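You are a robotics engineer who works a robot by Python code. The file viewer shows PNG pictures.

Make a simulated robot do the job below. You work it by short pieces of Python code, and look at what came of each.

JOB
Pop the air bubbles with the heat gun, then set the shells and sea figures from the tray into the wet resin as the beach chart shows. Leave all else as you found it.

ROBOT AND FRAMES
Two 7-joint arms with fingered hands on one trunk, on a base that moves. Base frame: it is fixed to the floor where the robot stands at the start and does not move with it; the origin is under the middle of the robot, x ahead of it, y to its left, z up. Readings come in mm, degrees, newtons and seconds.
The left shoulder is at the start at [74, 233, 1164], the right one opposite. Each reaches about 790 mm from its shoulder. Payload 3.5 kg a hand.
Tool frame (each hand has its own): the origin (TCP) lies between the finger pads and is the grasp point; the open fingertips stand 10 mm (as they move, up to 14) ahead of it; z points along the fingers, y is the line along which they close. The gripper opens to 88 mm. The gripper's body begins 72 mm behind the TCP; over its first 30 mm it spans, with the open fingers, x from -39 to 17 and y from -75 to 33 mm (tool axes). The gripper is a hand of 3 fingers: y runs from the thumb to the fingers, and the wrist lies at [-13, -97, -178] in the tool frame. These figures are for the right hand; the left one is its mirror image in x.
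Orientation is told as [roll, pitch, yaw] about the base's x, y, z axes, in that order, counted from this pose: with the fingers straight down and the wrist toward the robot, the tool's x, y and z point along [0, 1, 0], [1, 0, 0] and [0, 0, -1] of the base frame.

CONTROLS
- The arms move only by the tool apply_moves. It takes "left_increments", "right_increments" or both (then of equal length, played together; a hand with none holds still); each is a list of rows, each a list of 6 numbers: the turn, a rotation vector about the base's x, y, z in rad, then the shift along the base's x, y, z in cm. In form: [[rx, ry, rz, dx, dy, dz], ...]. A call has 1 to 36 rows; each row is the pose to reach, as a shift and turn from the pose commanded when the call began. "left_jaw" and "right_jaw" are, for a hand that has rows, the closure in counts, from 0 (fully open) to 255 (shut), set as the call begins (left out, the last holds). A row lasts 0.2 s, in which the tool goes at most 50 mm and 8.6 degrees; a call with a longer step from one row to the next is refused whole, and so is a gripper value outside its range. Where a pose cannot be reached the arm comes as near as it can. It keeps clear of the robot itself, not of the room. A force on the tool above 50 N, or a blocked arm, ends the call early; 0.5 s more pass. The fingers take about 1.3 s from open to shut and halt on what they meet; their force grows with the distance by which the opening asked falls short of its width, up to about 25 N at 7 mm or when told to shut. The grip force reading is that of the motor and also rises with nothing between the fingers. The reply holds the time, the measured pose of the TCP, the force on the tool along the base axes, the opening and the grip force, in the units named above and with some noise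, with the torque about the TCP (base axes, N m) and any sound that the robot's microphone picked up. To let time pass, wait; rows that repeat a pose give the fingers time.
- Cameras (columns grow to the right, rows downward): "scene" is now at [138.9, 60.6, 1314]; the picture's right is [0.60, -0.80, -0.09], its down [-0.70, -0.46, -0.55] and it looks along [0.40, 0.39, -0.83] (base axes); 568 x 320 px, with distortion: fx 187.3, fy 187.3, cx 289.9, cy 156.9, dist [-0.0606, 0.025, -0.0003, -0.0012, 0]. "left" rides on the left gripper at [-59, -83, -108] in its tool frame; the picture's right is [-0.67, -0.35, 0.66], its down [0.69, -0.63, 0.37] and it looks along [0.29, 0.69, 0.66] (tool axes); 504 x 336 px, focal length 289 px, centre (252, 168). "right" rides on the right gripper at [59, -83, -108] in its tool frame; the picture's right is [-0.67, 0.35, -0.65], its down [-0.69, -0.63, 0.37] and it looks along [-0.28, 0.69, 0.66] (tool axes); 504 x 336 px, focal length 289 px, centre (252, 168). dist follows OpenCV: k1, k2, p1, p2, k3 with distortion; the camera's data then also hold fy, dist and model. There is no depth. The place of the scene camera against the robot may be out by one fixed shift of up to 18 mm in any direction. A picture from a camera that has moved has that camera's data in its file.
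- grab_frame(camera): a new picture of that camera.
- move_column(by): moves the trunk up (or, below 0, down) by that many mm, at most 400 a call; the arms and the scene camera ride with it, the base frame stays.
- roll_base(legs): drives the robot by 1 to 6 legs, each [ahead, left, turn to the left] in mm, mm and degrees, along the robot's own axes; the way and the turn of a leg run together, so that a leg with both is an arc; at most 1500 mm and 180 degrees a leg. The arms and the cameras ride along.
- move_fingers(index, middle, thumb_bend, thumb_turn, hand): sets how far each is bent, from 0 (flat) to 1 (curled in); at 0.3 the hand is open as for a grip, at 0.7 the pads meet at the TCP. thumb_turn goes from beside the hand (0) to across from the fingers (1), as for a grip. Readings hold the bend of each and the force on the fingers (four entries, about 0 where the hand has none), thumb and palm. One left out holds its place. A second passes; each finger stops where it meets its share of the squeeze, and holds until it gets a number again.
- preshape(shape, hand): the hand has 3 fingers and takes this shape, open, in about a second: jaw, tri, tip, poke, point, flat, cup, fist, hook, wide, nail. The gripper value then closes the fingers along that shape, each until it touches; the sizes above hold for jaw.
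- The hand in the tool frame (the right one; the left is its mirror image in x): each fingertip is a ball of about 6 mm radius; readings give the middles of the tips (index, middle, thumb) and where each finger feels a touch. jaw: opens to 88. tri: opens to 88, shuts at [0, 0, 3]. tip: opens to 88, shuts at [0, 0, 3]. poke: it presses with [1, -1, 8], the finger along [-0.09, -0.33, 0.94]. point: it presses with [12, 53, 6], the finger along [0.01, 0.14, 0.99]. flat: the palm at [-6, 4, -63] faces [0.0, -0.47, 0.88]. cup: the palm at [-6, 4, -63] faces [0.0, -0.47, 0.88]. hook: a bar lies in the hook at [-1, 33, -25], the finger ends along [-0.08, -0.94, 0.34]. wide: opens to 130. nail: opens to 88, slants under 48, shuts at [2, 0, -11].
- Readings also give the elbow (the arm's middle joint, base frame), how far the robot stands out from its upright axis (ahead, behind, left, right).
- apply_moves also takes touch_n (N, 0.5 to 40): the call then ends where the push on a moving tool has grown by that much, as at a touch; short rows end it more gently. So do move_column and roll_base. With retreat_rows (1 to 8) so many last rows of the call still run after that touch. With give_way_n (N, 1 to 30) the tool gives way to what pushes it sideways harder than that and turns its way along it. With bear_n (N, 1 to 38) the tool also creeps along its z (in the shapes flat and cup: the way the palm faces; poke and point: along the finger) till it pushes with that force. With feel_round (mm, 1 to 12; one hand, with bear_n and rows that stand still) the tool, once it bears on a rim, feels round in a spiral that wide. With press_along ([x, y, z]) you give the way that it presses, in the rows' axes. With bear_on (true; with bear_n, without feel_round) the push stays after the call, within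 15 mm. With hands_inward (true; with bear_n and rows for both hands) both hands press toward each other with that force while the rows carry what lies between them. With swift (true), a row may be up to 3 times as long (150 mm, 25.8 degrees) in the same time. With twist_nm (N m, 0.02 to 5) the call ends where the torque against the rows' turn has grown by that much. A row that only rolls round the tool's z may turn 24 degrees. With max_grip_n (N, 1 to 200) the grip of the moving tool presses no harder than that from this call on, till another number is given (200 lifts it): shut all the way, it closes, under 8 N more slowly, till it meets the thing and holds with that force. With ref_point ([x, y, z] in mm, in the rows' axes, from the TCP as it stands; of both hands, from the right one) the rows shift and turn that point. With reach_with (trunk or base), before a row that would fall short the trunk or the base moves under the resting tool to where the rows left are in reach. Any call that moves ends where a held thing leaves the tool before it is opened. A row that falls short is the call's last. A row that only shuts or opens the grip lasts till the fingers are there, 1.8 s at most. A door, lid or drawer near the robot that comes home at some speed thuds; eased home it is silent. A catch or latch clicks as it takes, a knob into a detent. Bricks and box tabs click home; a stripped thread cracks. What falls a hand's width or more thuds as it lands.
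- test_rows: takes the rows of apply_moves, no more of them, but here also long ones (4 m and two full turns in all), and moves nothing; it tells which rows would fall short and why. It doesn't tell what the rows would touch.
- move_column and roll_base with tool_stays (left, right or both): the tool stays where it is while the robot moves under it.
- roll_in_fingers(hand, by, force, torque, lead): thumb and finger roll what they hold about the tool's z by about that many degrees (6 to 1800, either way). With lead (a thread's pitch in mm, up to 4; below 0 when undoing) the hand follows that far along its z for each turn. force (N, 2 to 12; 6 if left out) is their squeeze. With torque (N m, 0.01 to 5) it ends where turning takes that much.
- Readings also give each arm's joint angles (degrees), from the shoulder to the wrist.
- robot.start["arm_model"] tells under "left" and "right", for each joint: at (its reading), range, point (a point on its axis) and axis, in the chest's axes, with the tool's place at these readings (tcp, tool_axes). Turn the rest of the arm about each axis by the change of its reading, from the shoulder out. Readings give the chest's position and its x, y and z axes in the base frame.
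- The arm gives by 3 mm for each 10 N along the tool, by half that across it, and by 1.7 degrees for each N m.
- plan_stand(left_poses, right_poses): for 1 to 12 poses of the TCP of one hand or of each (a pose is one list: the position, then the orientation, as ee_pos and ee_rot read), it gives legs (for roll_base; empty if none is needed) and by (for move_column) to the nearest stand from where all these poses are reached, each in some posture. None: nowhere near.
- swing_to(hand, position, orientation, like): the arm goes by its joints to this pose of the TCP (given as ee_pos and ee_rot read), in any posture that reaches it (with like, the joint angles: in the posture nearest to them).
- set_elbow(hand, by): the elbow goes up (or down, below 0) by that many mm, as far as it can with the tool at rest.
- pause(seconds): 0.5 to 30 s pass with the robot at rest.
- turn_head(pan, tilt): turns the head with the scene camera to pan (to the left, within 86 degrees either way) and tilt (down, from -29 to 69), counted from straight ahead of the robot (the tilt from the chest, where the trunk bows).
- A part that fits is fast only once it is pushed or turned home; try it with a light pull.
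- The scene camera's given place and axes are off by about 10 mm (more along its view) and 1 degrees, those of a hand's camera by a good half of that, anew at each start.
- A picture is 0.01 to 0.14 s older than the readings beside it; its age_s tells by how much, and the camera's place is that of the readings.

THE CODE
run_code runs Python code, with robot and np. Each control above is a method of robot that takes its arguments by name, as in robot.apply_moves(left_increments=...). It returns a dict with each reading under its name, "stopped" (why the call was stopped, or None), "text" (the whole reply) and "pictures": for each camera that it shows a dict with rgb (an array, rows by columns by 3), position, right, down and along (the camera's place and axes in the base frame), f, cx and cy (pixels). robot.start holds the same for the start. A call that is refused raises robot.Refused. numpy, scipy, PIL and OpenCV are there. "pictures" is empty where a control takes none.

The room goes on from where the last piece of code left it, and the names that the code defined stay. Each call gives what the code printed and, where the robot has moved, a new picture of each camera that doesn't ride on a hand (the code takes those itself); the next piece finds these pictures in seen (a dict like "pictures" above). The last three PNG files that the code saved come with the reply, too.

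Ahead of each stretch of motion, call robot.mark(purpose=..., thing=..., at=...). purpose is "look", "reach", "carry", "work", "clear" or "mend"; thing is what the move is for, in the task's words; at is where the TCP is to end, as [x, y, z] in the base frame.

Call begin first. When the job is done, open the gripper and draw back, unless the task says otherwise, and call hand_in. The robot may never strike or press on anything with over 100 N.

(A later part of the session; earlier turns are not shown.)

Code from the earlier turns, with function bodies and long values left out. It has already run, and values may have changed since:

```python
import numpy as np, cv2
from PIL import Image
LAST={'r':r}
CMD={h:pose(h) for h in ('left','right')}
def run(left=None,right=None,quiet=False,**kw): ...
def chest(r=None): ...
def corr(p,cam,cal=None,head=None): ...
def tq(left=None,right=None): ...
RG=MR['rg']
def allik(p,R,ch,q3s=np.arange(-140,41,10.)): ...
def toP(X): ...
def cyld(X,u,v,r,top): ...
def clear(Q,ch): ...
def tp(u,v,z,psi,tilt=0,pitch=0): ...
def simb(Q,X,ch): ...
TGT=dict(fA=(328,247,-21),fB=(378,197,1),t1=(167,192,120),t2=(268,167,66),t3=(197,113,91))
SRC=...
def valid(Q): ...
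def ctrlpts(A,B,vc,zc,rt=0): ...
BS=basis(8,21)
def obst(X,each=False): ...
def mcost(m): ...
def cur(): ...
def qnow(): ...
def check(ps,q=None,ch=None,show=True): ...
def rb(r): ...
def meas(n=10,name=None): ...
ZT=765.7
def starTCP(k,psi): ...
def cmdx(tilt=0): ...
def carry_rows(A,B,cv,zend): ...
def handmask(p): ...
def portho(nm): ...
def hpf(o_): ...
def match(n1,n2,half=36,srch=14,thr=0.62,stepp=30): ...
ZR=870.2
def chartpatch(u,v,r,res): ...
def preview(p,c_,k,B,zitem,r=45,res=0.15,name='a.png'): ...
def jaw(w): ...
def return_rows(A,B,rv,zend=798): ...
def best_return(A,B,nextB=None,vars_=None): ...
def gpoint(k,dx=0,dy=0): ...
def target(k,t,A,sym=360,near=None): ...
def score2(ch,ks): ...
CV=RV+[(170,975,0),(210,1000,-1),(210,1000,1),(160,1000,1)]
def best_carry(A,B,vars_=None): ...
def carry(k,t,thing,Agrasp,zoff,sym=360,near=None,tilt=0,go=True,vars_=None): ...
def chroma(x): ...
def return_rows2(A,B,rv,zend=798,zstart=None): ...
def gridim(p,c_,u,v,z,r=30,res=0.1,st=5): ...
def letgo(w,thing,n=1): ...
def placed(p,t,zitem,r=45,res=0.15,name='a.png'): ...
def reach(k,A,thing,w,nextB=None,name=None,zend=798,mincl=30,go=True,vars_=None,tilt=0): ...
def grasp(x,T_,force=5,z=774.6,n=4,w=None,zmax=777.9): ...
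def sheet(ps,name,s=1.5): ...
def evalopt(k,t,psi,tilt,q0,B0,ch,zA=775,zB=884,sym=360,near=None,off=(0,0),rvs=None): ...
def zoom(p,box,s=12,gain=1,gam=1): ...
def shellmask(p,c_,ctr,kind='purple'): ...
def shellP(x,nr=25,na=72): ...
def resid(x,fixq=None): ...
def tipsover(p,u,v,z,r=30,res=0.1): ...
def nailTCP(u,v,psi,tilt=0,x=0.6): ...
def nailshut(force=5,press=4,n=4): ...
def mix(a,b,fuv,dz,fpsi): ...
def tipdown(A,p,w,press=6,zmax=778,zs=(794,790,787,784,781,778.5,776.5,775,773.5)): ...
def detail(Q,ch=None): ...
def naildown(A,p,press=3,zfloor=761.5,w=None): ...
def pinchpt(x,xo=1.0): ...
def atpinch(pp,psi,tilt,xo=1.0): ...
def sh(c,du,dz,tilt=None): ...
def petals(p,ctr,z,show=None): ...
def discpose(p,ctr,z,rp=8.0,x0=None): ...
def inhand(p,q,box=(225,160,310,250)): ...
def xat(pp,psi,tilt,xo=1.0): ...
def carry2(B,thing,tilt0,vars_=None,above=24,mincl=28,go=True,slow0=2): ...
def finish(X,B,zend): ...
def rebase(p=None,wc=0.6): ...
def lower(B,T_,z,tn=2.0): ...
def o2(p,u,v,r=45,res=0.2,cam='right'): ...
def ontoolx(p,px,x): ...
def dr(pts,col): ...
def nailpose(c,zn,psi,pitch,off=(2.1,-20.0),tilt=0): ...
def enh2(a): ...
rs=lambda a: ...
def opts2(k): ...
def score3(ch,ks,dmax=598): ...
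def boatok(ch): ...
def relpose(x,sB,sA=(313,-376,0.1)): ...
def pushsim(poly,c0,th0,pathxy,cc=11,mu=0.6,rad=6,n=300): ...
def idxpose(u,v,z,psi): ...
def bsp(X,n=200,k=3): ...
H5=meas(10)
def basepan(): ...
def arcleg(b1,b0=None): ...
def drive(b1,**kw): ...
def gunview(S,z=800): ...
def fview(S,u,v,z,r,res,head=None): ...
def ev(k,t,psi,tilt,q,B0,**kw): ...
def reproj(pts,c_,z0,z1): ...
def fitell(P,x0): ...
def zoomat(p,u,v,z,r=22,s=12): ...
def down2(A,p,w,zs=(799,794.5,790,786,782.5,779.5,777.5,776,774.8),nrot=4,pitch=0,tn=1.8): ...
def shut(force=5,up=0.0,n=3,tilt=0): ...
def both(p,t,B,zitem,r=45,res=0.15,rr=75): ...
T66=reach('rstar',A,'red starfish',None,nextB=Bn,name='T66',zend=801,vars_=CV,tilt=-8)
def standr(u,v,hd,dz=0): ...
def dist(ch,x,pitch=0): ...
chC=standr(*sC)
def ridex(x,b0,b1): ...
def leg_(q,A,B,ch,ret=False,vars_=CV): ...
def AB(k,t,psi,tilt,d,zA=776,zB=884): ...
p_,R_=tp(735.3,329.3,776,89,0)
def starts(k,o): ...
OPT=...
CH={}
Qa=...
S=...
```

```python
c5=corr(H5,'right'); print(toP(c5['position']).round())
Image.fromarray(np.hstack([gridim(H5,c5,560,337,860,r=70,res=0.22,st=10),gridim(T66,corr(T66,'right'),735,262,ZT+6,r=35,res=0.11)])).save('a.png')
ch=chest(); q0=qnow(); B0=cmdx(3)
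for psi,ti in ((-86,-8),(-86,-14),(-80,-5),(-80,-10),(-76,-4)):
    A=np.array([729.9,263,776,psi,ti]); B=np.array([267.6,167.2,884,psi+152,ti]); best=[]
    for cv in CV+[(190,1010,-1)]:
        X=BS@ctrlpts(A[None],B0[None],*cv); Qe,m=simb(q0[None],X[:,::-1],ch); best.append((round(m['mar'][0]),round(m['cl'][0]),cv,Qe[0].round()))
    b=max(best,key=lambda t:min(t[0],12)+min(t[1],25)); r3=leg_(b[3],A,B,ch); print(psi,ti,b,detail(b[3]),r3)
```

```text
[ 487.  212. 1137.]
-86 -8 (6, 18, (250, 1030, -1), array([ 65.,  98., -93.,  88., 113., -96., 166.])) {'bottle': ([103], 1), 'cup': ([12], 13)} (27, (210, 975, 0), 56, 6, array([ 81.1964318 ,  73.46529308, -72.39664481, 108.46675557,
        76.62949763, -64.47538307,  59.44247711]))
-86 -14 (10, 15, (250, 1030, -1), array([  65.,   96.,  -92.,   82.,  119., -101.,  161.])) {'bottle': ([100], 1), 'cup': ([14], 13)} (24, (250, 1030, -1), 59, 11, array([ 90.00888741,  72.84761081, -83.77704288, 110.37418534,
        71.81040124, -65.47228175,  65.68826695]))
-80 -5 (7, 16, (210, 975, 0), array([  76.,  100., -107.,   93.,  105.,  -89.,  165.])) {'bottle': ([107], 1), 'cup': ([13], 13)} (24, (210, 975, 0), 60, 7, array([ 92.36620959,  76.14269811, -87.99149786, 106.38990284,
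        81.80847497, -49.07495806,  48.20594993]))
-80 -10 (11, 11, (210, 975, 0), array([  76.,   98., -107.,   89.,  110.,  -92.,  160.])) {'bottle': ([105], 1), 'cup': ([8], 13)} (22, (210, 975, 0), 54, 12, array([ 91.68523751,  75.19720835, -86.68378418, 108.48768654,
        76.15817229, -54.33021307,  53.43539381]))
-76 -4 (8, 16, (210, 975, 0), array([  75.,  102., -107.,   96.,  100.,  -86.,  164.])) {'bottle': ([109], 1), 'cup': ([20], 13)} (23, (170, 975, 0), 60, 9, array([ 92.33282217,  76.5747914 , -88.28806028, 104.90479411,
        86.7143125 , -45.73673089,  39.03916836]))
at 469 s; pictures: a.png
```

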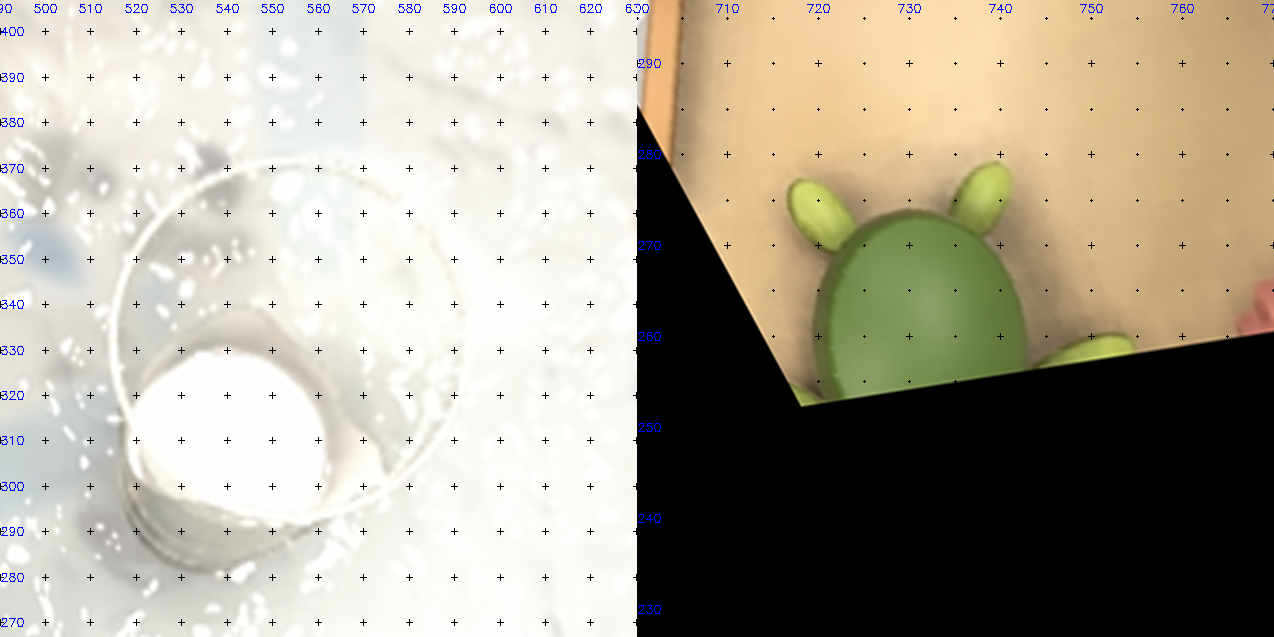

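```python
cr=np.array([-0.67,0.35,-0.65]); cd=np.array([-0.69,-0.63,0.37]); ca=np.array([-0.28,0.69,0.66]); c0_=np.array([59,-83,-108.])
BOX=np.array([c0_+a*cr+b*cd+c*ca for a in (-23,0,23) for b in (-23,0,23) for c in (2,-12,-25)])
def camcl(ps):
    out=[]
    for p_,R_ in ps:
        X=toP(p_+BOX@R_.T); out.append(min(cyld(X,554,333,40,861).min(),obst(X,True)['bottle'].min()))
    return np.round(out).astype(int)
SRC['tb']=(730.8,259.8,274)
for psi,ti in ((-76,0),(-76,-4),(-78,-4),(-82,-6)):
    A=np.r_[gpoint('tb',-5),776,psi,ti]
    for rv in [(250,1030,-1),(210,975,0),(250,1000,0)]:
        ps,Y=return_rows(A,B0,rv,799); ps2=ps+[tp(*A)]; Q=check(ps2,show=False); mar=np.minimum(Q-RG[:,0],RG[:,1]-Q)
        print(psi,ti,rv,len(ps),'mar',mar.min().round(),mar.min(0).argmin()+1,'cl',clear(Q[:-4],ch).min().round(),camcl(ps2)[-8:],Q[-1].round(),tq(right=ps2)[:60])
```

```text
-76 0 (250, 1030, -1) 24 mar 4.0 7 cl 54.0 [181 188 153 110  68  45  38  21] [ 65. 103. -96.  99.  96. -85. 168.] every row is in reach
-76 0 (210, 975, 0) 22 mar 5.0 7 cl 53.0 [157 164 145 105  66  45  38  21] [  75.  103. -108.   98.   96.  -84.  167.] every row is in reach
-76 0 (250, 1000, 0) 22 mar 5.0 7 cl 54.0 [192 184 148 106  66  45  38  21] [  74.  103. -107.   98.   96.  -84.  167.] every row is in reach
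-76 -4 (250, 1030, -1) 24 mar 8.0 7 cl 54.0 [183 184 148 105  62  39  31  14] [ 65. 102. -95.  95. 100. -88. 164.] every row is in reach
-76 -4 (210, 975, 0) 22 mar 9.0 7 cl 53.0 [160 168 140 100  60  39  31  14] [  76.  102. -108.   95.  100.  -86.  163.] every row is in reach
-76 -4 (250, 1000, 0) 22 mar 9.0 7 cl 54.0 [195 180 143 101  61  39  31  14] [  75.  102. -106.   95.  100.  -86.  163.] every row is in reach
-78 -4 (250, 1030, -1) 25 mar 7.0 7 cl 53.0 [187 177 143 101  60  39  31  13] [ 65. 101. -95.  95. 102. -89. 165.] every row is in reach
-78 -4 (210, 975, 0) 22 mar 8.0 7 cl 53.0 [162 170 139  99  60  39  31  13] [  76.  101. -108.   94.  102.  -87.  164.] every row is in reach
-78 -4 (250, 1000, 0) 22 mar 8.0 7 cl 54.0 [197 179 143 101  60  39  31  13] [  75.  101. -107.   94.  102.  -87.  164.] every row is in reach
-82 -6 (250, 1030, -1) 25 mar 7.0 7 cl 54.0 [193 173 139  98  57  37  28  10] [ 65. 100. -94.  91. 107. -93. 165.] every row is in reach
-82 -6 (210, 975, 0) 22 mar 7.0 7 cl 53.0 [168 165 135  96  57  36  28  10] [  77.   99. -108.   91.  108.  -90.  164.] every row is in reach
-82 -6 (250, 1000, 0) 22 mar 7.0 7 cl 54.0 [199 175 140  98  58  37  28  10] [  76.   99. -107.   91.  108.  -90.  164.] every row is in reach
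at 469 s; pictures: scene
```

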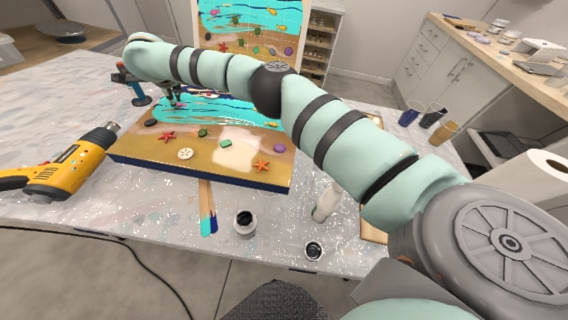

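```python
A=np.r_[gpoint('tb',-5),776,-75,0]
ps,Y=return_rows(A,B0,(210,975,0),800); Q=check(ps); print(camcl(ps).min())
robot.mark(purpose='reach',thing='turtle',at=tp(*A)[0].round().tolist())
r=run(right=ps,right_jaw=jaw(31),quiet=True); rb(r); T72=meas(10,'T72'); print(toP(T72['tcp'][0]).round(1))
Image.fromarray(tipsover(T72,731,260,ZT+5,r=35,res=0.09)).save('a.png'); Image.fromarray(T72['rgb']).resize((1008,672)).save('b.png')
```

```text
n 22 err 0.0 cl {'bottle': 62, 'cup': 36} mar 6 q7 dq 13 end [  78.  106. -106.  101.   97.  -87.  166.]
39
t 474.5 None at [730.6 265.4 801.7 -75. ] rot [0.0, -0.1, -64.3] F [-0.9, 0.3, -0.5] w 28.5 g 0.0 ff [0.0, 0.0, 0.1, 0.0, 0.0, 0.0] 
  tips [0.2, 21.6, 3.7] [1.0, -21.8, 1.3] q [  77.  107. -105.  102.   97.  -88.  166.]
[731.4 264.3 799.8]
[array([752.2, 270. ,  30.5]), array([710.1, 259.6,  32.8])]
at 475 s; pictures: scene, a.png, b.png
```

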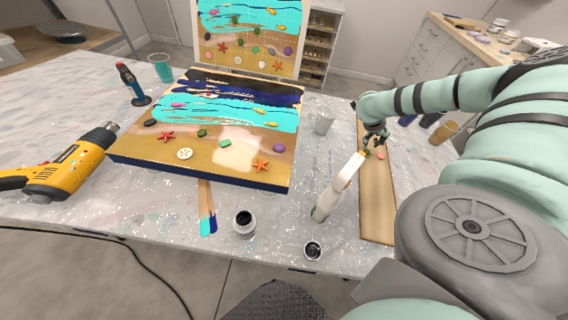

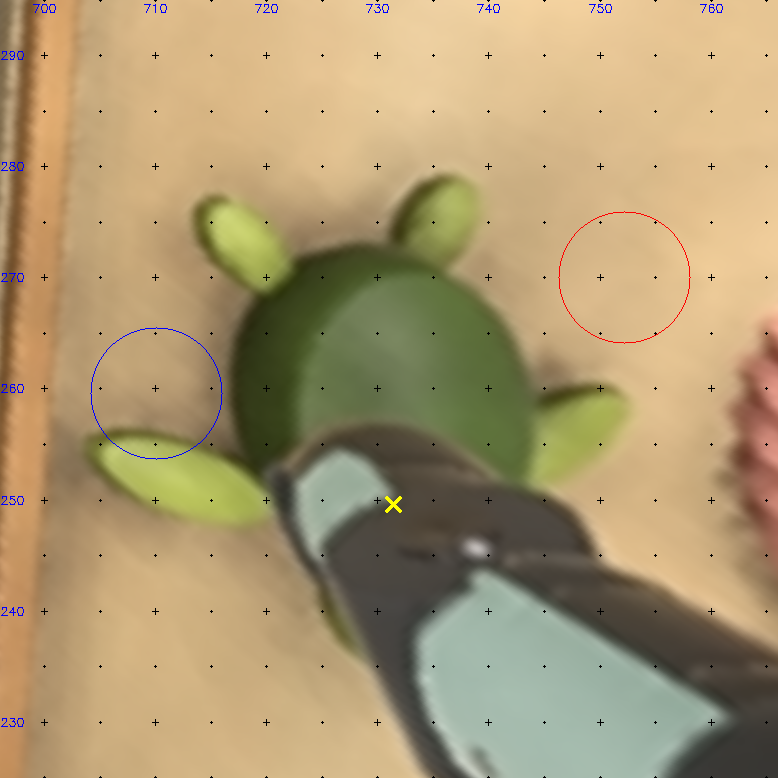

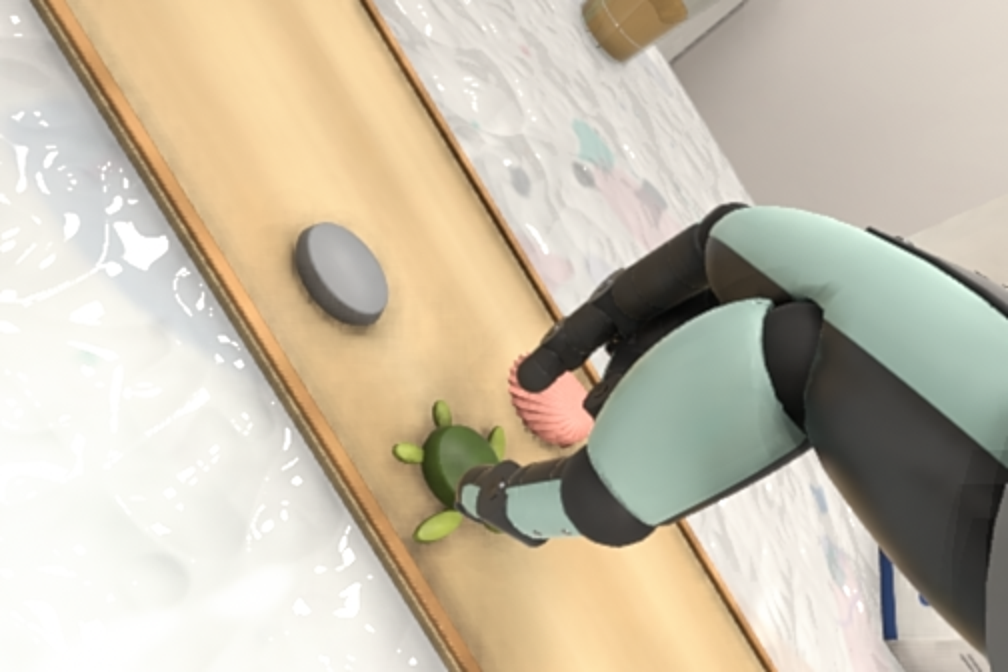

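```python
SRC['tb']=(731,258.5,274)
A=np.array([730.6,263.8,775.5,-78,-1.])
r=down2(A,T72,27,zs=(796,791,786.5,782.5,779.5,777.5,776,775),tn=1.6)
if cur()[2]<778.3:
    G=shut(5,tilt=-1)
else: G=meas(6)
Image.fromarray(tipsover(G,731,260,ZT+6,r=30)).save('a.png'); Image.fromarray(G['rgb'][120:300,160:360]).resize((800,720),Image.BICUBIC).save('b.png')
```

```text
n 8 err 0.0 cl {'cup': 20} mar 4 q7 dq 2 end [  75.  102. -107.   97.   99.  -86.  168.]
resync right
t 476.7 stopped in row 8 (right hand): the force on the tool changed by as much as was asked; the commanded pose now lies on the row's line, as far along as the tool got at [730.8 265.3 776.6 -78. ] rot [-1.0, -0.2, -67.3] F [-0.2, 0.8, 2.0] w 25.9 g 0.1 ff [1.1, 0.1, 0.1, 0.1, 0.1, 0.1] 
  tips [-0.6, 18.2, 3.5] [-0.3, -20.1, 1.5] q [  75.  103. -106.   97.   99.  -86.  167.]
  >> right_touch: [[1.4, 21.6, 10.4], -, -]
t 478.3 None at [730.4 265.6 776.8 -78. ] rot [-1.0, -0.1, -67.3] F [-0.3, 0.4, 1.4] w 15.8 g 2.4 ff [3.9, 0.0, 0.1, 0.1, 4.1, 0.1] 
  tips [0.3, 12.9, 2.8] [-0.1, -16.3, 3.1] q [  75.  103. -106.   97.   99.  -86.  167.]
  >> right_touch: [[0.0, 10.1, 4.6], -, [-0.6, -10.6, 4.3]]
[730.  265.8 776.3 -78.   -1. ]
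[array([742.1, 269. ,   7.4]), array([713.6, 262.6,   7. ])]
at 478 s; pictures: scene, a.png, b.png
```

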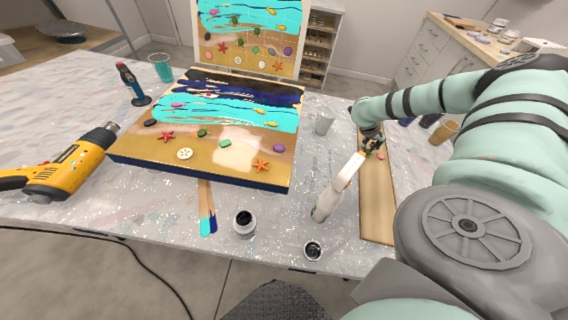

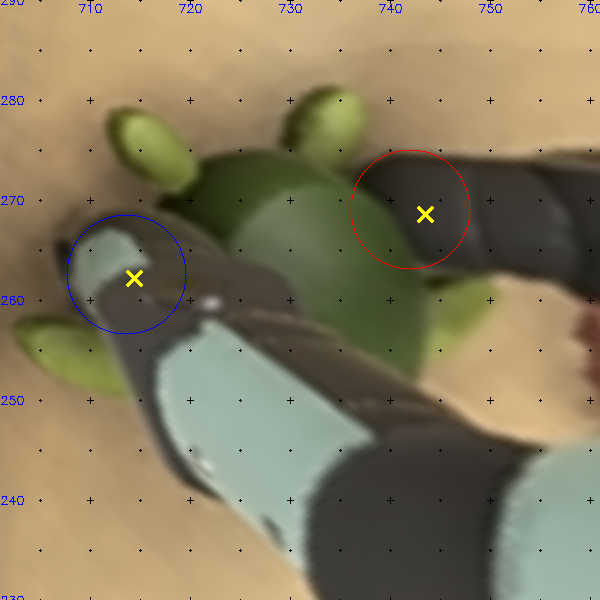

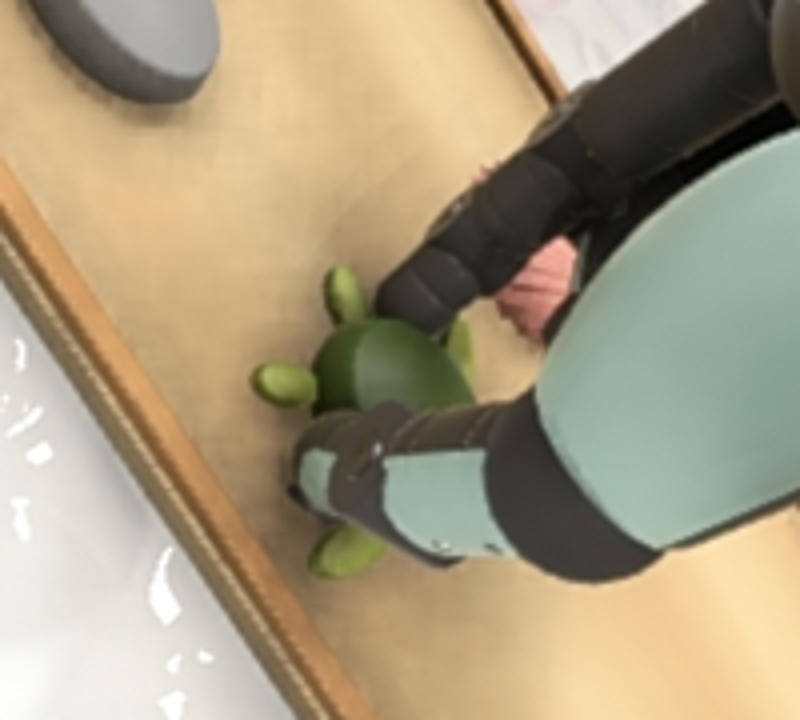

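```python
robot.mark(purpose='carry',thing='turtle',at=tp(267.6,167.2,884,74,-1)[0].round().tolist())
p_,R_=CMD['right']; r=run(right=[(p_+[0,0,3],R_),(p_+[0,0,9],R_)],quiet=True); rb(r)
H1=meas(8); r=robot.pause(seconds=0.8); LAST['r']=r; rb(r); H2=meas(8)
Image.fromarray(np.vstack([inhand(G,H1,(205,170,295,255)),inhand(H1,H2,(205,170,295,255))])).save('a.png')
```

```text
t 479.0 None at [730.5 264.8 785.7 -78. ] rot [-1.0, -0.1, -67.3] F [-0.4, 0.8, 0.0] w 15.5 g 3.4 ff [3.4, 0.0, 0.1, 0.0, 3.5, 0.1] 
  tips [0.0, 14.1, 3.6] [-0.1, -16.3, 3.1] q [  76.  104. -106.   98.   99.  -88.  167.]
  >> right_touch: [[-1.0, 9.9, 4.1], -, [-0.7, -11.3, 3.5]]
t 479.8 None at [730.5 265.  785.3 -78. ] rot [-1.1, -0.1, -67.3] F [0.8, -0.8, -0.5] w 14.5 g 3.3 ff [2.8, 0.1, 0.0, 0.1, 2.9, 0.0] 
  tips [0.0, 14.2, 4.1] [2.7, -15.7, 2.9] q [  76.  104. -106.   98.   99.  -88.  167.]
  >> right_touch: [[-0.7, 9.9, 4.7], -, [0.5, -10.9, 4.5]]
at 480 s; pictures: scene, a.png
```

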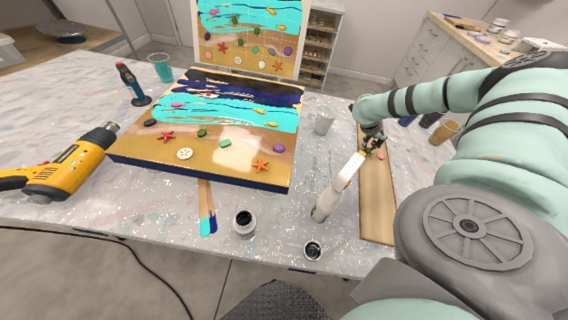

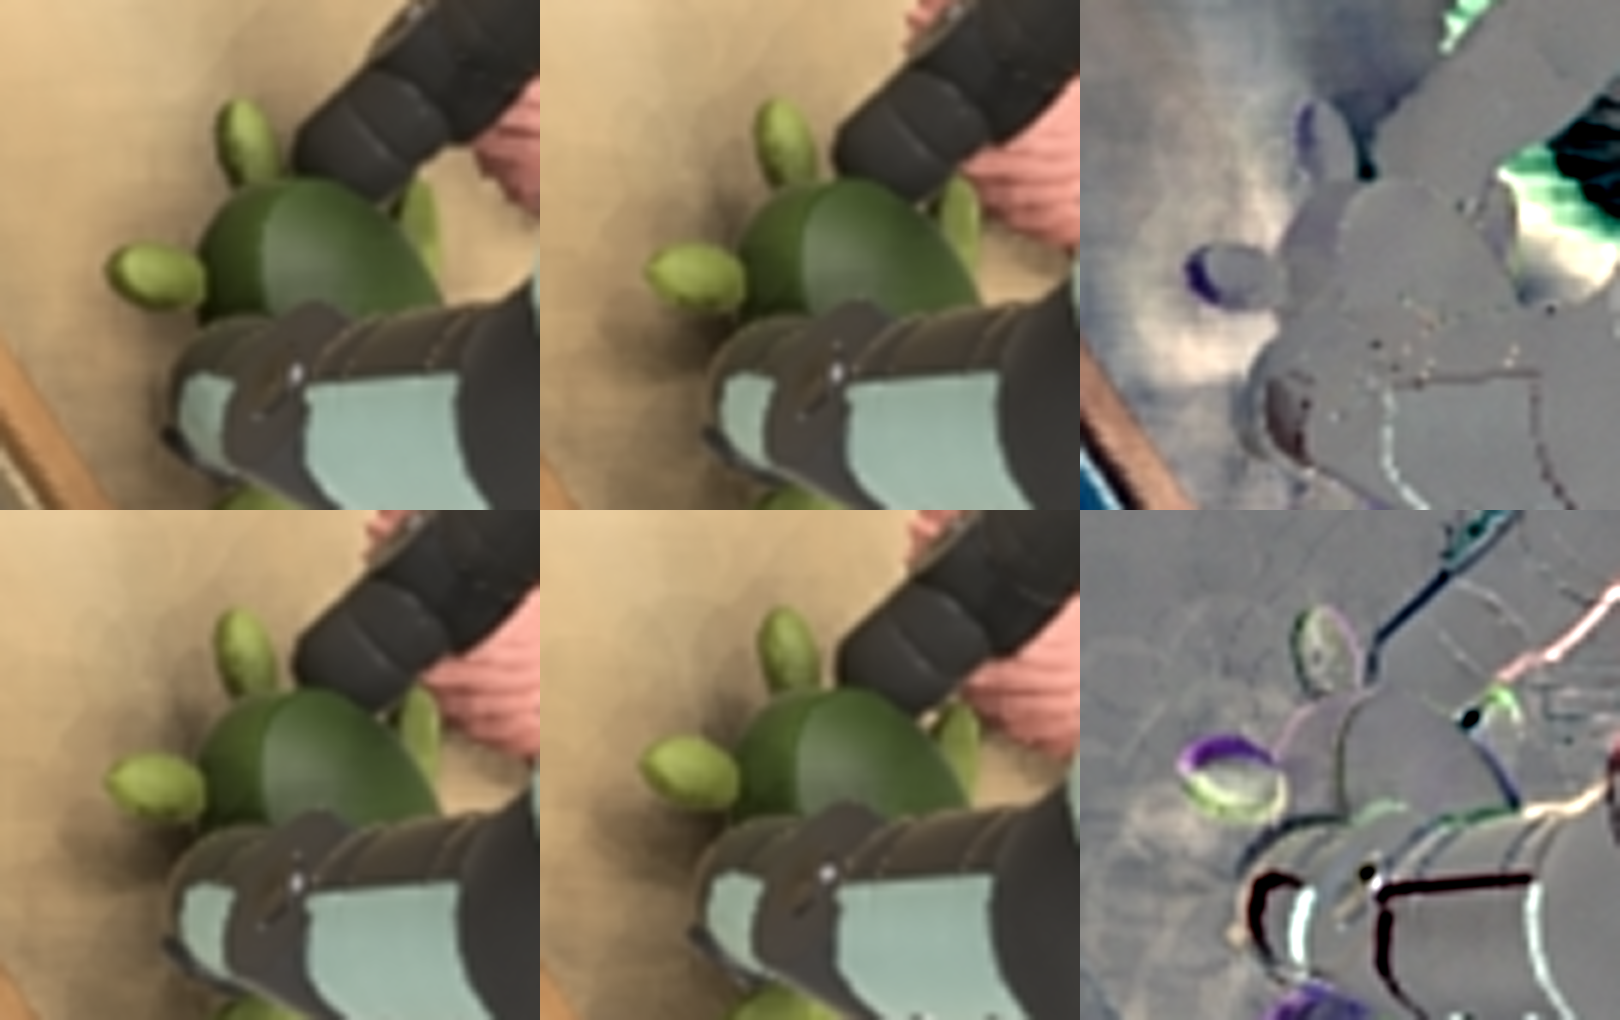

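```python
r=robot.pause(seconds=0.8); LAST['r']=r; rb(r); H3=meas(8)
Image.fromarray(inhand(H2,H3,(205,170,295,255))).save('a.png')
```

```text
t 480.6 None at [730.5 265.  785.3 -78. ] rot [-1.1, -0.1, -67.3] F [-0.1, -0.4, 0.5] w 13.7 g 3.6 ff [3.2, 0.1, 0.1, 0.0, 3.4, 0.0] 
  tips [0.0, 14.2, 4.1] [0.5, -14.7, 2.8] q [  76.  104. -106.   98.   99.  -88.  167.]
  >> right_touch: [[-1.0, 9.1, 4.7], -, [-1.0, -11.6, 4.0]]
at 481 s; pictures: scene, a.png
```

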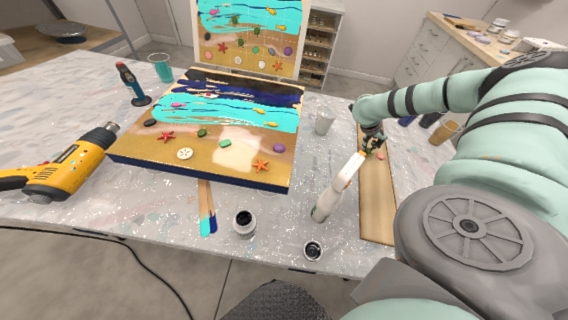

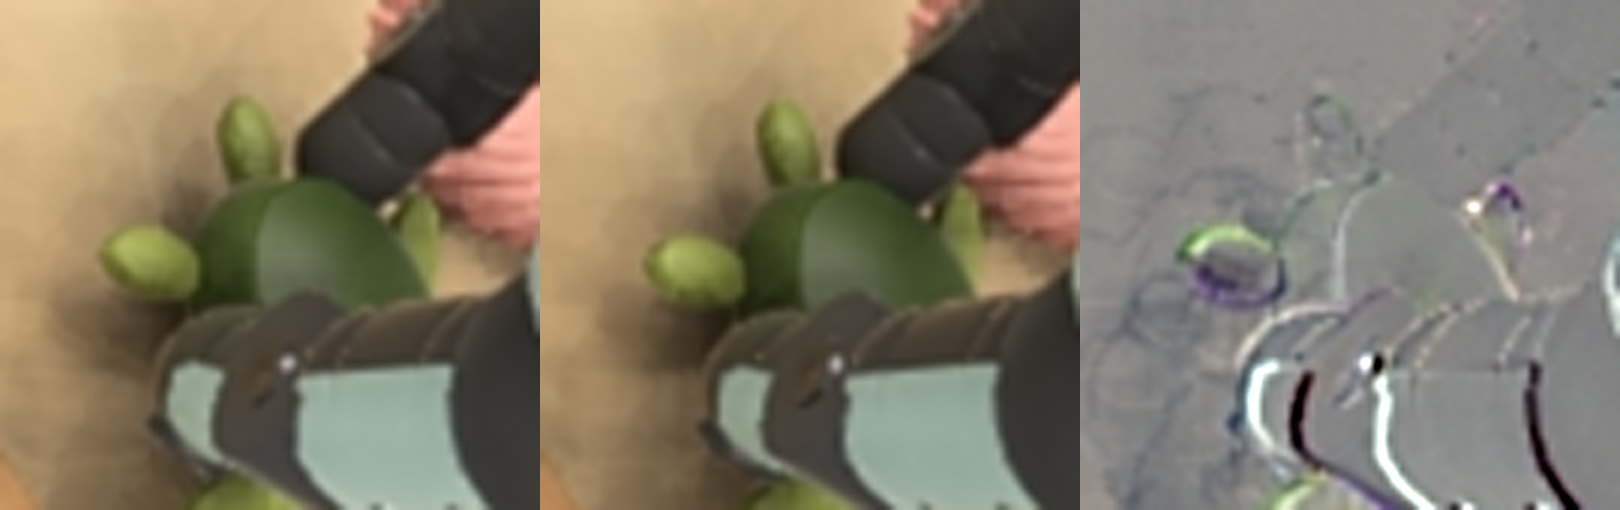

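```python
SRC['tb']=(731,260.8,275); OFFP=np.array([0.8,1.0,0,0,0])
A=cmdx(-1); B=target('tb','t2',G['x'],360,74); B[2]=884.3; print(B)
cv=best_carry(A,B); ps,Y=carry_rows(A,B+OFFP,cv,B[2]+24); Q=check(ps); msg=tq(right=ps); print(msg,camcl(ps)[:8],clear(Q,chest()).round()[:8])
if msg.startswith('every') and camcl(ps).min()>20 and clear(Q,chest())[2:].min()>28:
    r=run(right=ps,quiet=True); rb(r); T73=meas(6); both(T73,'t2',B,5)
```

```text
[266.06024425 162.28290347 884.3         73.          -1.        ]
(210, 975, 0) c 26 cl 60 mar 6
n 23 err 0.0 cl {'cup': 32} mar 5 q7 dq 10 end [ 94.  78. -86. 105.  92. -50.  41.]
every row is in reach [ 34  54  94 130 156 153 140 129] [ 32.  52.  91. 113. 115. 115. 115. 115.]
resync right
t 484.8 stopped in row 19 (right hand): the held thing left the tool; the commanded pose is now the measured one at [389.6 183.9 967.8  41.8] rot [-1.0, 0.3, 52.5] F [0.4, 0.4, 0.8] w 0.0 g 0.7 ff [0.0, 0.0, 0.0, 0.0, 0.0, 0.1] 
  tips [0.8, 5.8, 4.4] [-1.0, -8.4, 2.8] q [100. 100. -86. 124.  90. -69.  78.]
  >> heard: thud
  >> stopped in row 19 (right hand): the held thing left the tool; the commanded pose is now the measured one
at 485 s; pictures: scene, a.png, c.png
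```

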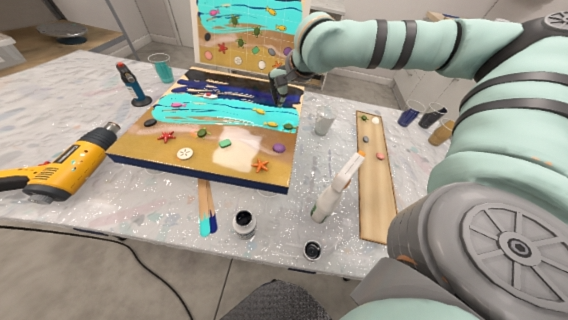

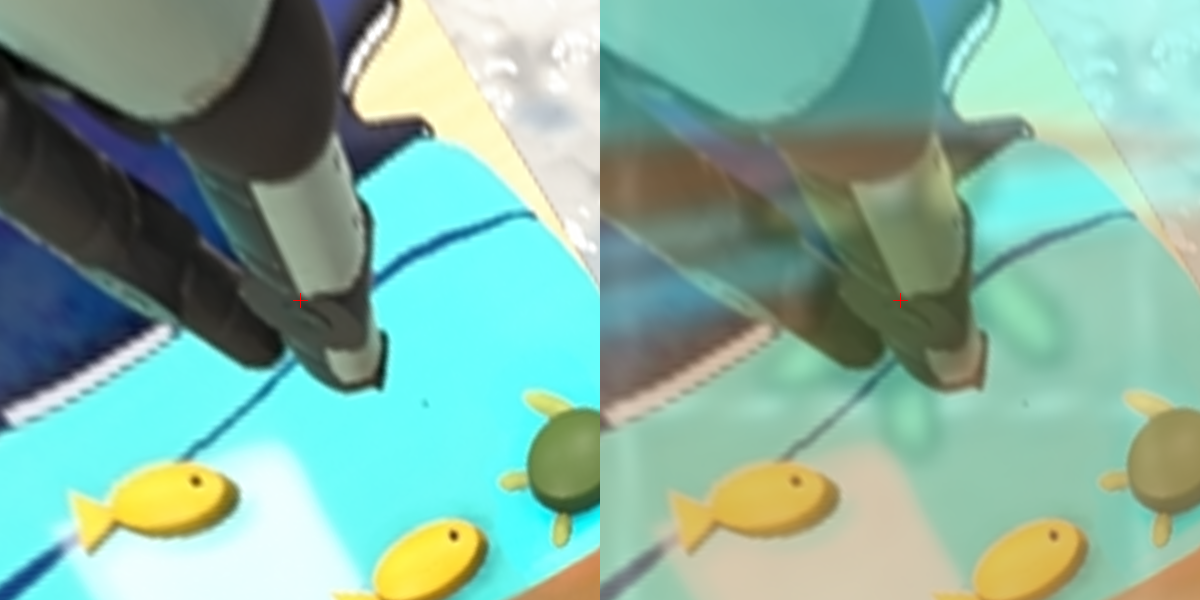

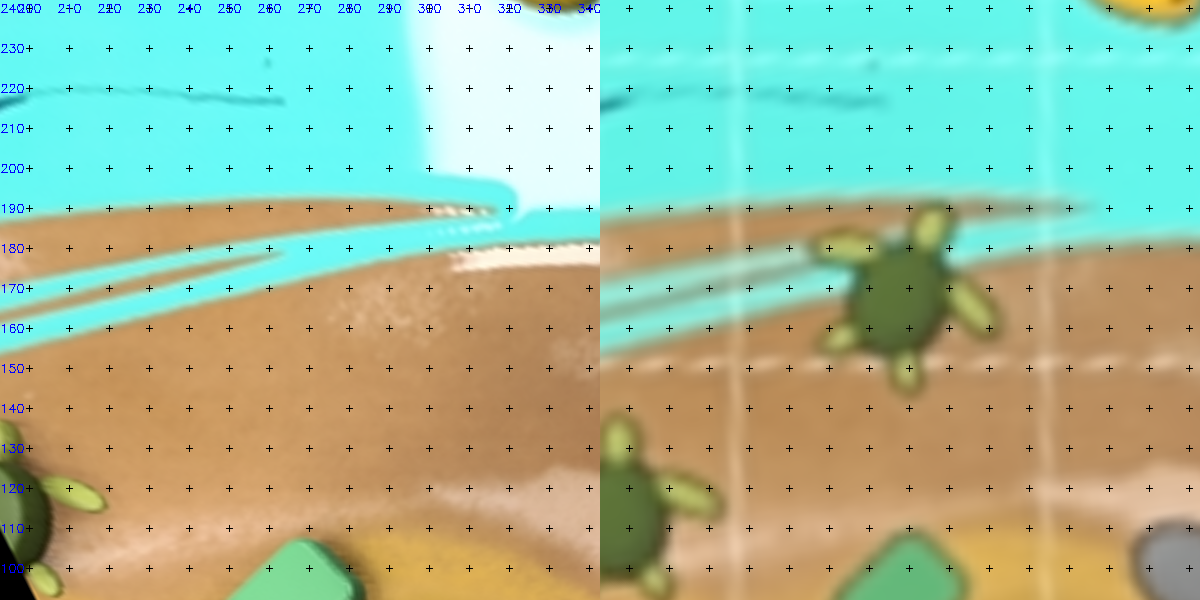

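```python
T73=meas(12,'T73'); c_=corr(T73,'right'); print(toP(c_['position']).round(),toP(T73['tcp'][0]).round(1))
Image.fromarray(T73['rgb']).resize((1008,672)).save('b.png')
Image.fromarray(np.hstack([gridim(T73,c_,405,205,ZR+3,r=60,res=0.17,st=10),np.clip(chartpatch(405,205,60,0.17),0,255).astype(np.uint8)])).save('a.png')
```

```text
[ 404.   72. 1076.] [389.2 182.9 967.2]
at 485 s; pictures: b.png, a.png
```

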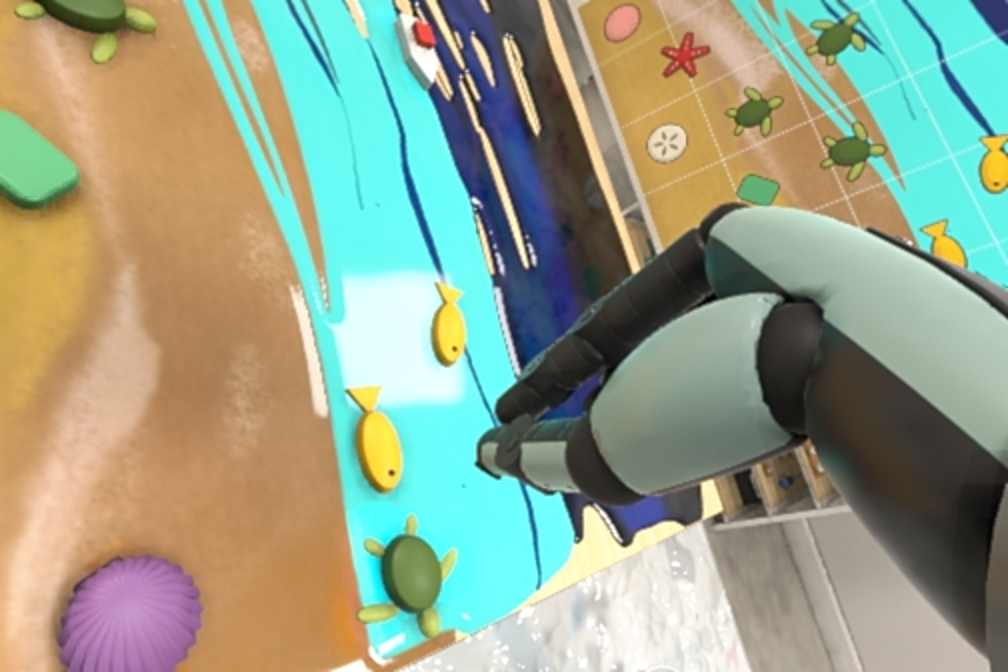

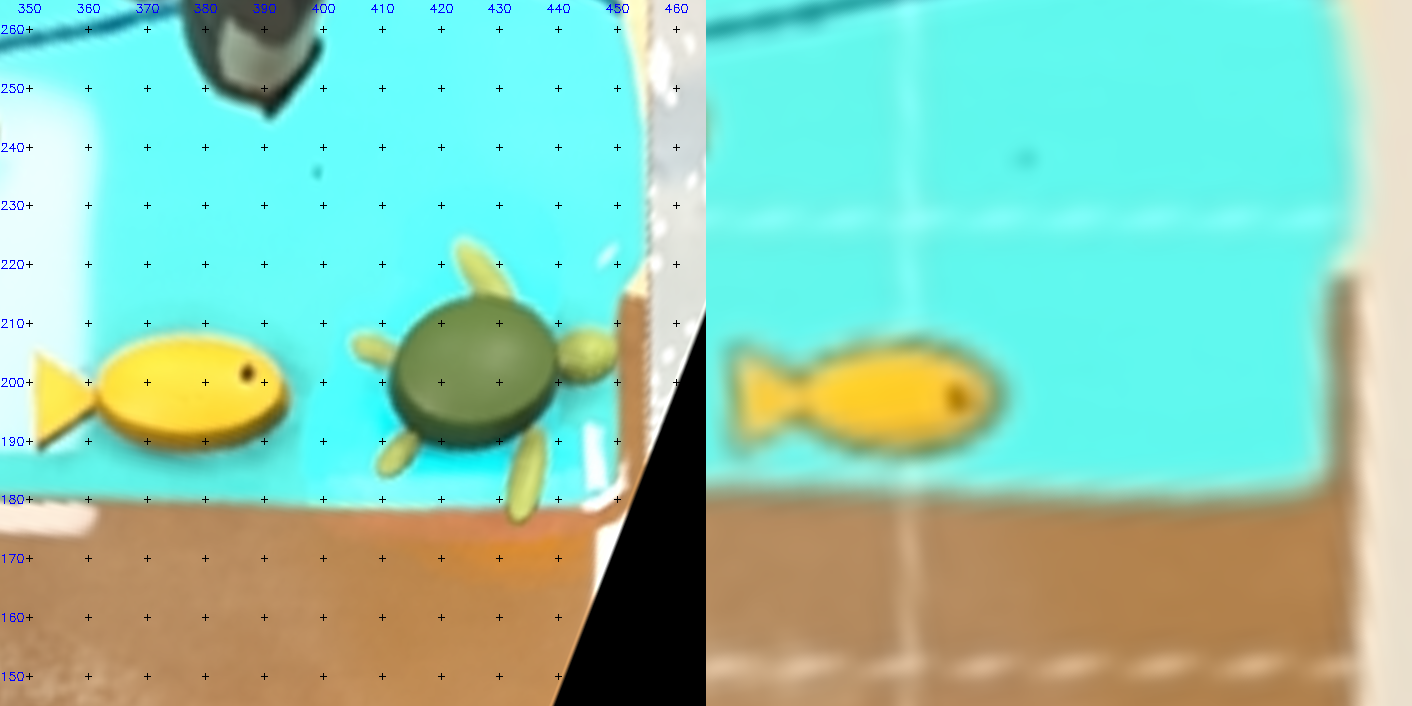

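```python
for n,v in list(globals().items()):
    if isinstance(v,dict) and 'r' in v and isinstance(v['r'],dict) and 'right_fingertips' in v['r']:
        r_=v['r']; t_=r_.get('right_touch')
        if t_ is not None and r_['right_grasp_force']>1.5: print(n,r_['t'],r_['right_shape'],'w',r_['right_width'],'g',r_['right_grasp_force'],r_['right_finger forces'][0],r_['right_finger forces'][4],r_['right_fingertips'][0],r_['right_fingertips'][2],t_,toP(v['tcp'][0]).round(1))
```

```text
p 409.4 tip w 13.3 g 5.0 5.4 5.1 [0.0, 14.2, 2.7] [0.4, -13.2, 2.8] [[0.5, 10.4, 2.9], None, [0.1, -9.5, 3.5]] [148.3 275.6 885. ]
G 478.3 tip w 15.8 g 2.4 3.9 4.1 [0.3, 12.9, 2.8] [-0.1, -16.3, 3.1] [[0.0, 10.1, 4.6], None, [-0.6, -10.6, 4.3]] [729.5 266.1 775.9]
H1 479.0 tip w 15.5 g 3.4 3.4 3.5 [0.0, 14.1, 3.6] [-0.1, -16.3, 3.1] [[-1.0, 9.9, 4.1], None, [-0.7, -11.3, 3.5]] [730.4 264.4 785.6]
T4 167.5 tip w 27.3 g 3.8 2.9 3.1 [-0.7, 16.6, 3.1] [0.3, -21.8, 2.8] [[0.2, 11.7, 3.3], None, [-0.1, -20.8, 6.4]] [772.7 121.9 776.4]
cT4 167.5 tip w 27.3 g 3.8 2.9 3.1 [-0.7, 16.6, 3.1] [0.3, -21.8, 2.8] [[0.2, 11.7, 3.3], None, [-0.1, -20.8, 6.4]] [772.7 121.9 776.4]
T6 174.2 tip w 25.7 g 3.2 1.9 2.8 [1.4, 15.7, 3.3] [0.6, -18.0, 2.5] [[2.1, 13.4, 5.0], None, [1.6, -16.2, 3.7]] [768.2 118.9 776. ]
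T10 185.7 tip w 19.1 g 4.7 6.1 4.7 [-0.6, 13.5, 2.4] [-0.7, -14.7, 2.9] [[0.2, 12.4, 4.6], None, [-0.2, -12.0, 2.8]] [781.3 197.1 775.5]
P1 189.0 tip w 18.4 g 5.0 6.1 5.3 [-0.6, 13.5, 2.4] [1.3, -14.8, 1.4] [[0.5, 10.6, 3.0], None, [-0.1, -10.6, 2.4]] [489.8 149.9 971.3]
P2 190.4 tip w 18.4 g 4.9 6.2 5.4 [-0.6, 13.5, 2.4] [1.3, -14.8, 1.4] [[0.3, 10.8, 2.8], None, [0.2, -11.2, 2.1]] [383.1  48.5 908.4]
P3 192.7 tip w 18.4 g 5.1 6.3 5.5 [-0.6, 13.5, 2.4] [1.3, -14.8, 1.4] [[-0.1, 11.3, 2.4], None, [0.1, -11.0, 2.2]] [382.1  41.8 882.2]
T12 202.5 tip w 17.3 g 2.2 2.9 2.7 [-0.1, 13.7, 2.6] [-0.8, -16.0, 4.0] [[-0.7, 9.7, 3.8], None, [-1.1, -11.4, 3.5]] [721.7 117.3 776.4]
P5 206.8 tip w 14.6 g 2.7 3.0 2.9 [0.1, 13.1, 4.5] [-0.1, -15.6, 1.5] [[-0.8, 10.3, 5.0], None, [-1.7, -9.9, 4.5]] [194.9 105.7 905.9]
P6 208.6 tip w 14.8 g 3.7 3.1 2.9 [1.0, 12.6, 4.4] [0.1, -13.4, 2.7] [[-0.8, 9.2, 5.2], None, [-0.4, -10.4, 2.7]] [195.6 105.4 881.3]
P7 209.3 tip w 14.8 g 3.3 2.9 2.7 [1.0, 12.6, 4.4] [0.1, -13.4, 2.7] [[-0.7, 10.0, 5.5], None, [-1.0, -9.9, 3.8]] [194.6 105.5 880.6]
T15 219.0 tip w 9.6 g 4.7 8.0 4.9 [-0.1, 11.5, 4.8] [-0.4, -14.4, 2.8] [[0.7, 8.7, 7.7], None, [0.4, -8.7, 3.1]] [708.2 -17.7 775.7]
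P10 224.1 tip w 9.4 g 5.1 4.9 4.6 [-0.3, 10.9, 3.9] [0.0, -13.7, 1.8] [[0.1, 6.0, 4.5], None, [-0.3, -9.3, 3.5]] [378.4 196.  905. ]
P11 225.6 tip w 9.3 g 5.3 4.8 4.5 [-0.3, 10.9, 3.9] [0.0, -13.7, 1.8] [[-0.1, 7.4, 5.1], None, [0.4, -8.9, 6.1]] [375.2 198.6 884.7]
T17 235.4 tip w 12.1 g 5.3 6.2 6.0 [-0.3, 12.0, 3.1] [0.4, -12.5, 3.3] [[1.5, 10.1, 5.3], None, [-0.1, -9.0, 4.6]] [723.7  36.5 774.7]
P13 240.1 tip w 13.1 g 5.4 4.2 4.0 [-0.3, 12.0, 3.1] [1.1, -12.1, 1.9] [[0.1, 8.5, 4.0], None, [1.1, -6.7, 2.9]] [325.1 245.7 907.5]
P14 241.5 tip w 13.5 g 5.0 4.0 4.0 [-0.3, 12.0, 3.1] [-0.2, -11.9, 2.4] [[0.6, 9.2, 4.4], None, [0.0, -6.7, 2.8]] [326.7 246.1 883.5]
T21 255.8 nail w 29.3 g 5.3 6.4 6.3 [2.0, 20.6, -11.7] [1.3, -24.0, -10.4] [[-0.2, 16.4, -7.3], None, [-1.7, -18.2, -4.8]] [765.5 117.9 761.2]
T24 262.0 nail w 27.6 g 7.8 7.9 5.3 [1.2, 16.0, -10.4] [0.8, -25.7, -11.3] [[4.9, 11.8, -4.1], None, [4.4, -23.2, -4.7]] [765.4 112.9 761.2]
T25 262.9 nail w 26.5 g 14.9 18.5 18.6 [0.4, 18.1, -10.4] [0.6, -24.1, -10.3] [[4.3, 14.7, -4.1], None, [3.8, -19.7, -4.7]] [763.5 113.8 760.7]
T26 264.3 nail w 25.7 g 8.9 10.4 10.2 [0.4, 18.1, -10.4] [0.4, -23.3, -10.1] [[3.4, 15.4, -3.8], None, [3.9, -20.3, -4.0]] [764.9 114.  773.9]
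T30 272.4 nail w 30.9 g 5.0 6.0 6.9 [1.2, 20.5, -10.9] [1.4, -23.3, -12.1] [[1.5, 15.5, -8.3], None, [0.1, -19.9, -4.4]] [791.7 206.1 760.8]
T35 283.0 tip w 24.7 g 4.4 7.7 3.8 [0.1, 20.8, 4.1] [-0.5, -19.7, 3.3] [[0.4, 20.0, 8.7], None, [-0.1, -16.9, 6.4]] [769.9 193.7 775.6]
T36 284.3 tip w 19.1 g 3.9 1.8 1.8 [0.0, 14.0, 3.3] [-0.1, -14.0, 2.0] [[0.6, 14.6, 8.5], None, [0.0, -12.5, 6.7]] [768.8 193.3 780.2]
T38 292.4 nail w 31.5 g 5.2 6.5 5.8 [1.1, 21.3, -11.1] [1.3, -23.9, -11.0] [[1.3, 18.3, -8.0], None, [1.0, -18.7, -10.3]] [724.5 190.1 759.7]
T42 302.2 nail w 32.1 g 3.0 4.8 4.4 [1.0, 21.5, -9.5] [0.9, -24.5, -13.0] [[0.7, 18.0, -9.0], None, [0.3, -19.7, -9.7]] [623.7 308.2 756.1]
T43 304.0 nail w 32.1 g 3.0 4.5 3.0 [1.1, 22.7, -9.5] [1.0, -22.9, -12.1] [[2.8, 17.9, -8.6], None, [1.6, -18.9, -9.5]] [670.9 213.2 756. ]
T44 305.7 nail w 32.3 g 3.3 2.5 2.5 [1.3, 21.5, -11.2] [1.3, -23.5, -11.9] [[1.3, 17.9, -9.7], None, [-0.1, -20.2, -7.0]] [682.2 213.1 763.3]
T46 309.5 nail w 33.8 g 2.5 1.9 1.9 [0.4, 21.7, -9.9] [0.2, -25.0, -12.2] [[1.1, 17.3, -11.2], None, [0.2, -18.6, -11.7]] [682.4 211.3 758.2]
T47 310.5 nail w 32.9 g 2.8 2.2 2.2 [0.4, 21.7, -9.9] [0.6, -24.1, -12.5] [[0.9, 17.1, -10.0], None, [0.6, -18.8, -10.7]] [682.6 211.2 766.8]
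T48 313.5 nail w 32.9 g 2.3 2.2 2.1 [0.4, 21.7, -9.9] [0.6, -24.1, -12.5] [[1.0, 16.2, -9.7], None, [0.7, -19.3, -11.1]] [682.6 211.2 766.8]
P18 318.4 nail w 32.9 g 2.3 1.9 1.9 [0.4, 21.7, -9.9] [0.6, -24.1, -12.5] [[1.2, 17.6, -9.9], None, [1.1, -19.3, -11.0]] [184.7  34.  890.8]
T50 330.8 nail w 33.1 g 2.9 5.0 5.2 [0.7, 22.4, -10.7] [1.1, -23.6, -10.5] [[2.1, 18.7, -8.3], None, [-3.2, -20.0, -4.7]] [770.2 190.6 761.8]
T51 332.8 nail w 32.6 g 2.6 3.0 6.6 [0.5, 21.3, -10.7] [-0.3, -23.2, -12.1] [[1.3, 16.8, -10.3], None, [-2.0, -22.5, -5.2]] [725.4 179.7 764.7]
T52 334.3 nail w 32.5 g 3.2 2.8 5.3 [0.5, 21.3, -10.7] [0.6, -23.1, -11.9] [[1.5, 17.1, -10.6], None, [-1.9, -18.9, -5.1]] [703.  181.7 764.9]
T54 344.6 nail w 31.1 g 2.6 4.8 2.9 [1.2, 20.1, -11.1] [1.0, -22.9, -12.3] [[2.7, 17.4, -6.4], None, [0.6, -17.6, -10.6]] [703.5 182.5 761. ]
T55 345.6 nail w 30.6 g 2.4 2.4 2.5 [1.0, 20.1, -9.7] [1.0, -22.9, -12.3] [[0.3, 15.8, -9.3], None, [1.3, -17.4, -10.7]] [701.4 180.9 769.5]
T56 347.6 nail w 30.6 g 3.0 2.6 2.6 [1.0, 20.1, -9.7] [1.0, -22.9, -12.3] [[1.0, 15.8, -9.1], None, [0.3, -18.3, -11.0]] [701.4 180.7 769.3]
P20 351.2 nail w 29.9 g 2.6 2.1 1.9 [1.0, 20.1, -9.7] [1.0, -22.9, -12.3] [[0.9, 16.6, -8.4], None, [1.0, -18.1, -10.5]] [417.2 110.6 891.8]
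P20b 351.2 nail w 29.9 g 2.6 2.1 1.9 [1.0, 20.1, -9.7] [1.0, -22.9, -12.3] [[0.9, 16.6, -8.4], None, [1.0, -18.1, -10.5]] [417.2 110.6 891.8]
T59 368.4 tip w 18.2 g 4.8 4.8 4.8 [-0.2, 15.1, 3.1] [-0.4, -14.0, 1.5] [[-0.2, 11.1, 2.9], None, [0.3, -10.9, 1.8]] [265.3  92.7 906.7]
H2 479.8 tip w 14.5 g 3.3 2.8 2.9 [0.0, 14.2, 4.1] [2.7, -15.7, 2.9] [[-0.7, 9.9, 4.7], None, [0.5, -10.9, 4.5]] [730.6 264.6 785.2]
H3 480.6 tip w 13.7 g 3.6 3.2 3.4 [0.0, 14.2, 4.1] [0.5, -14.7, 2.8] [[-1.0, 9.1, 4.7], None, [-1.0, -11.6, 4.0]] [730.5 264.6 785.2]
H5 401.2 tip w 13.4 g 4.6 5.5 5.4 [0.0, 14.2, 2.7] [0.4, -13.2, 2.8] [[-0.3, 9.8, 3.2], None, [-0.5, -9.2, 3.3]] [ 580.6  254.7 1018.7]
H6 406.3 tip w 13.3 g 5.3 5.4 5.4 [0.0, 14.2, 2.7] [0.4, -13.2, 2.8] [[-0.3, 10.1, 2.7], None, [-0.1, -8.6, 2.6]] [255.4 229.3 975.2]
H7 407.8 tip w 13.3 g 4.9 5.2 5.1 [0.0, 14.2, 2.7] [0.4, -13.2, 2.8] [[-0.6, 10.5, 3.1], None, [0.1, -9.2, 3.7]] [145.1 274.3 909.8]
T64 429.6 tip w 12.6 g 2.4 3.9 3.9 [-0.5, 13.3, 3.7] [-0.5, -17.5, 3.1] [[0.0, 10.0, 4.5], None, [1.1, -12.1, 4.0]] [ 39.1 112.4 909.7]
T67 448.1 tip w 18.1 g 4.9 5.3 5.0 [0.1, 14.4, 2.2] [0.6, -14.5, 2.5] [[0.6, 11.1, 3.5], None, [0.2, -10.6, 2.1]] [115.8  83.2 905.2]
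T70 466.3 tip w 12.6 g 4.8 4.3 4.2 [-0.3, 12.2, 3.1] [0.0, -11.1, 1.8] [[0.0, 8.4, 4.3], None, [0.8, -7.9, 3.3]] [ 73.8 207.2 907.3]
c5 401.2 tip w 13.4 g 4.6 5.5 5.4 [0.0, 14.2, 2.7] [0.4, -13.2, 2.8] [[-0.3, 9.8, 3.2], None, [-0.5, -9.2, 3.3]] [ 580.6  254.7 1018.7]
at 485 s; pictures: none, as the robot has not moved
```

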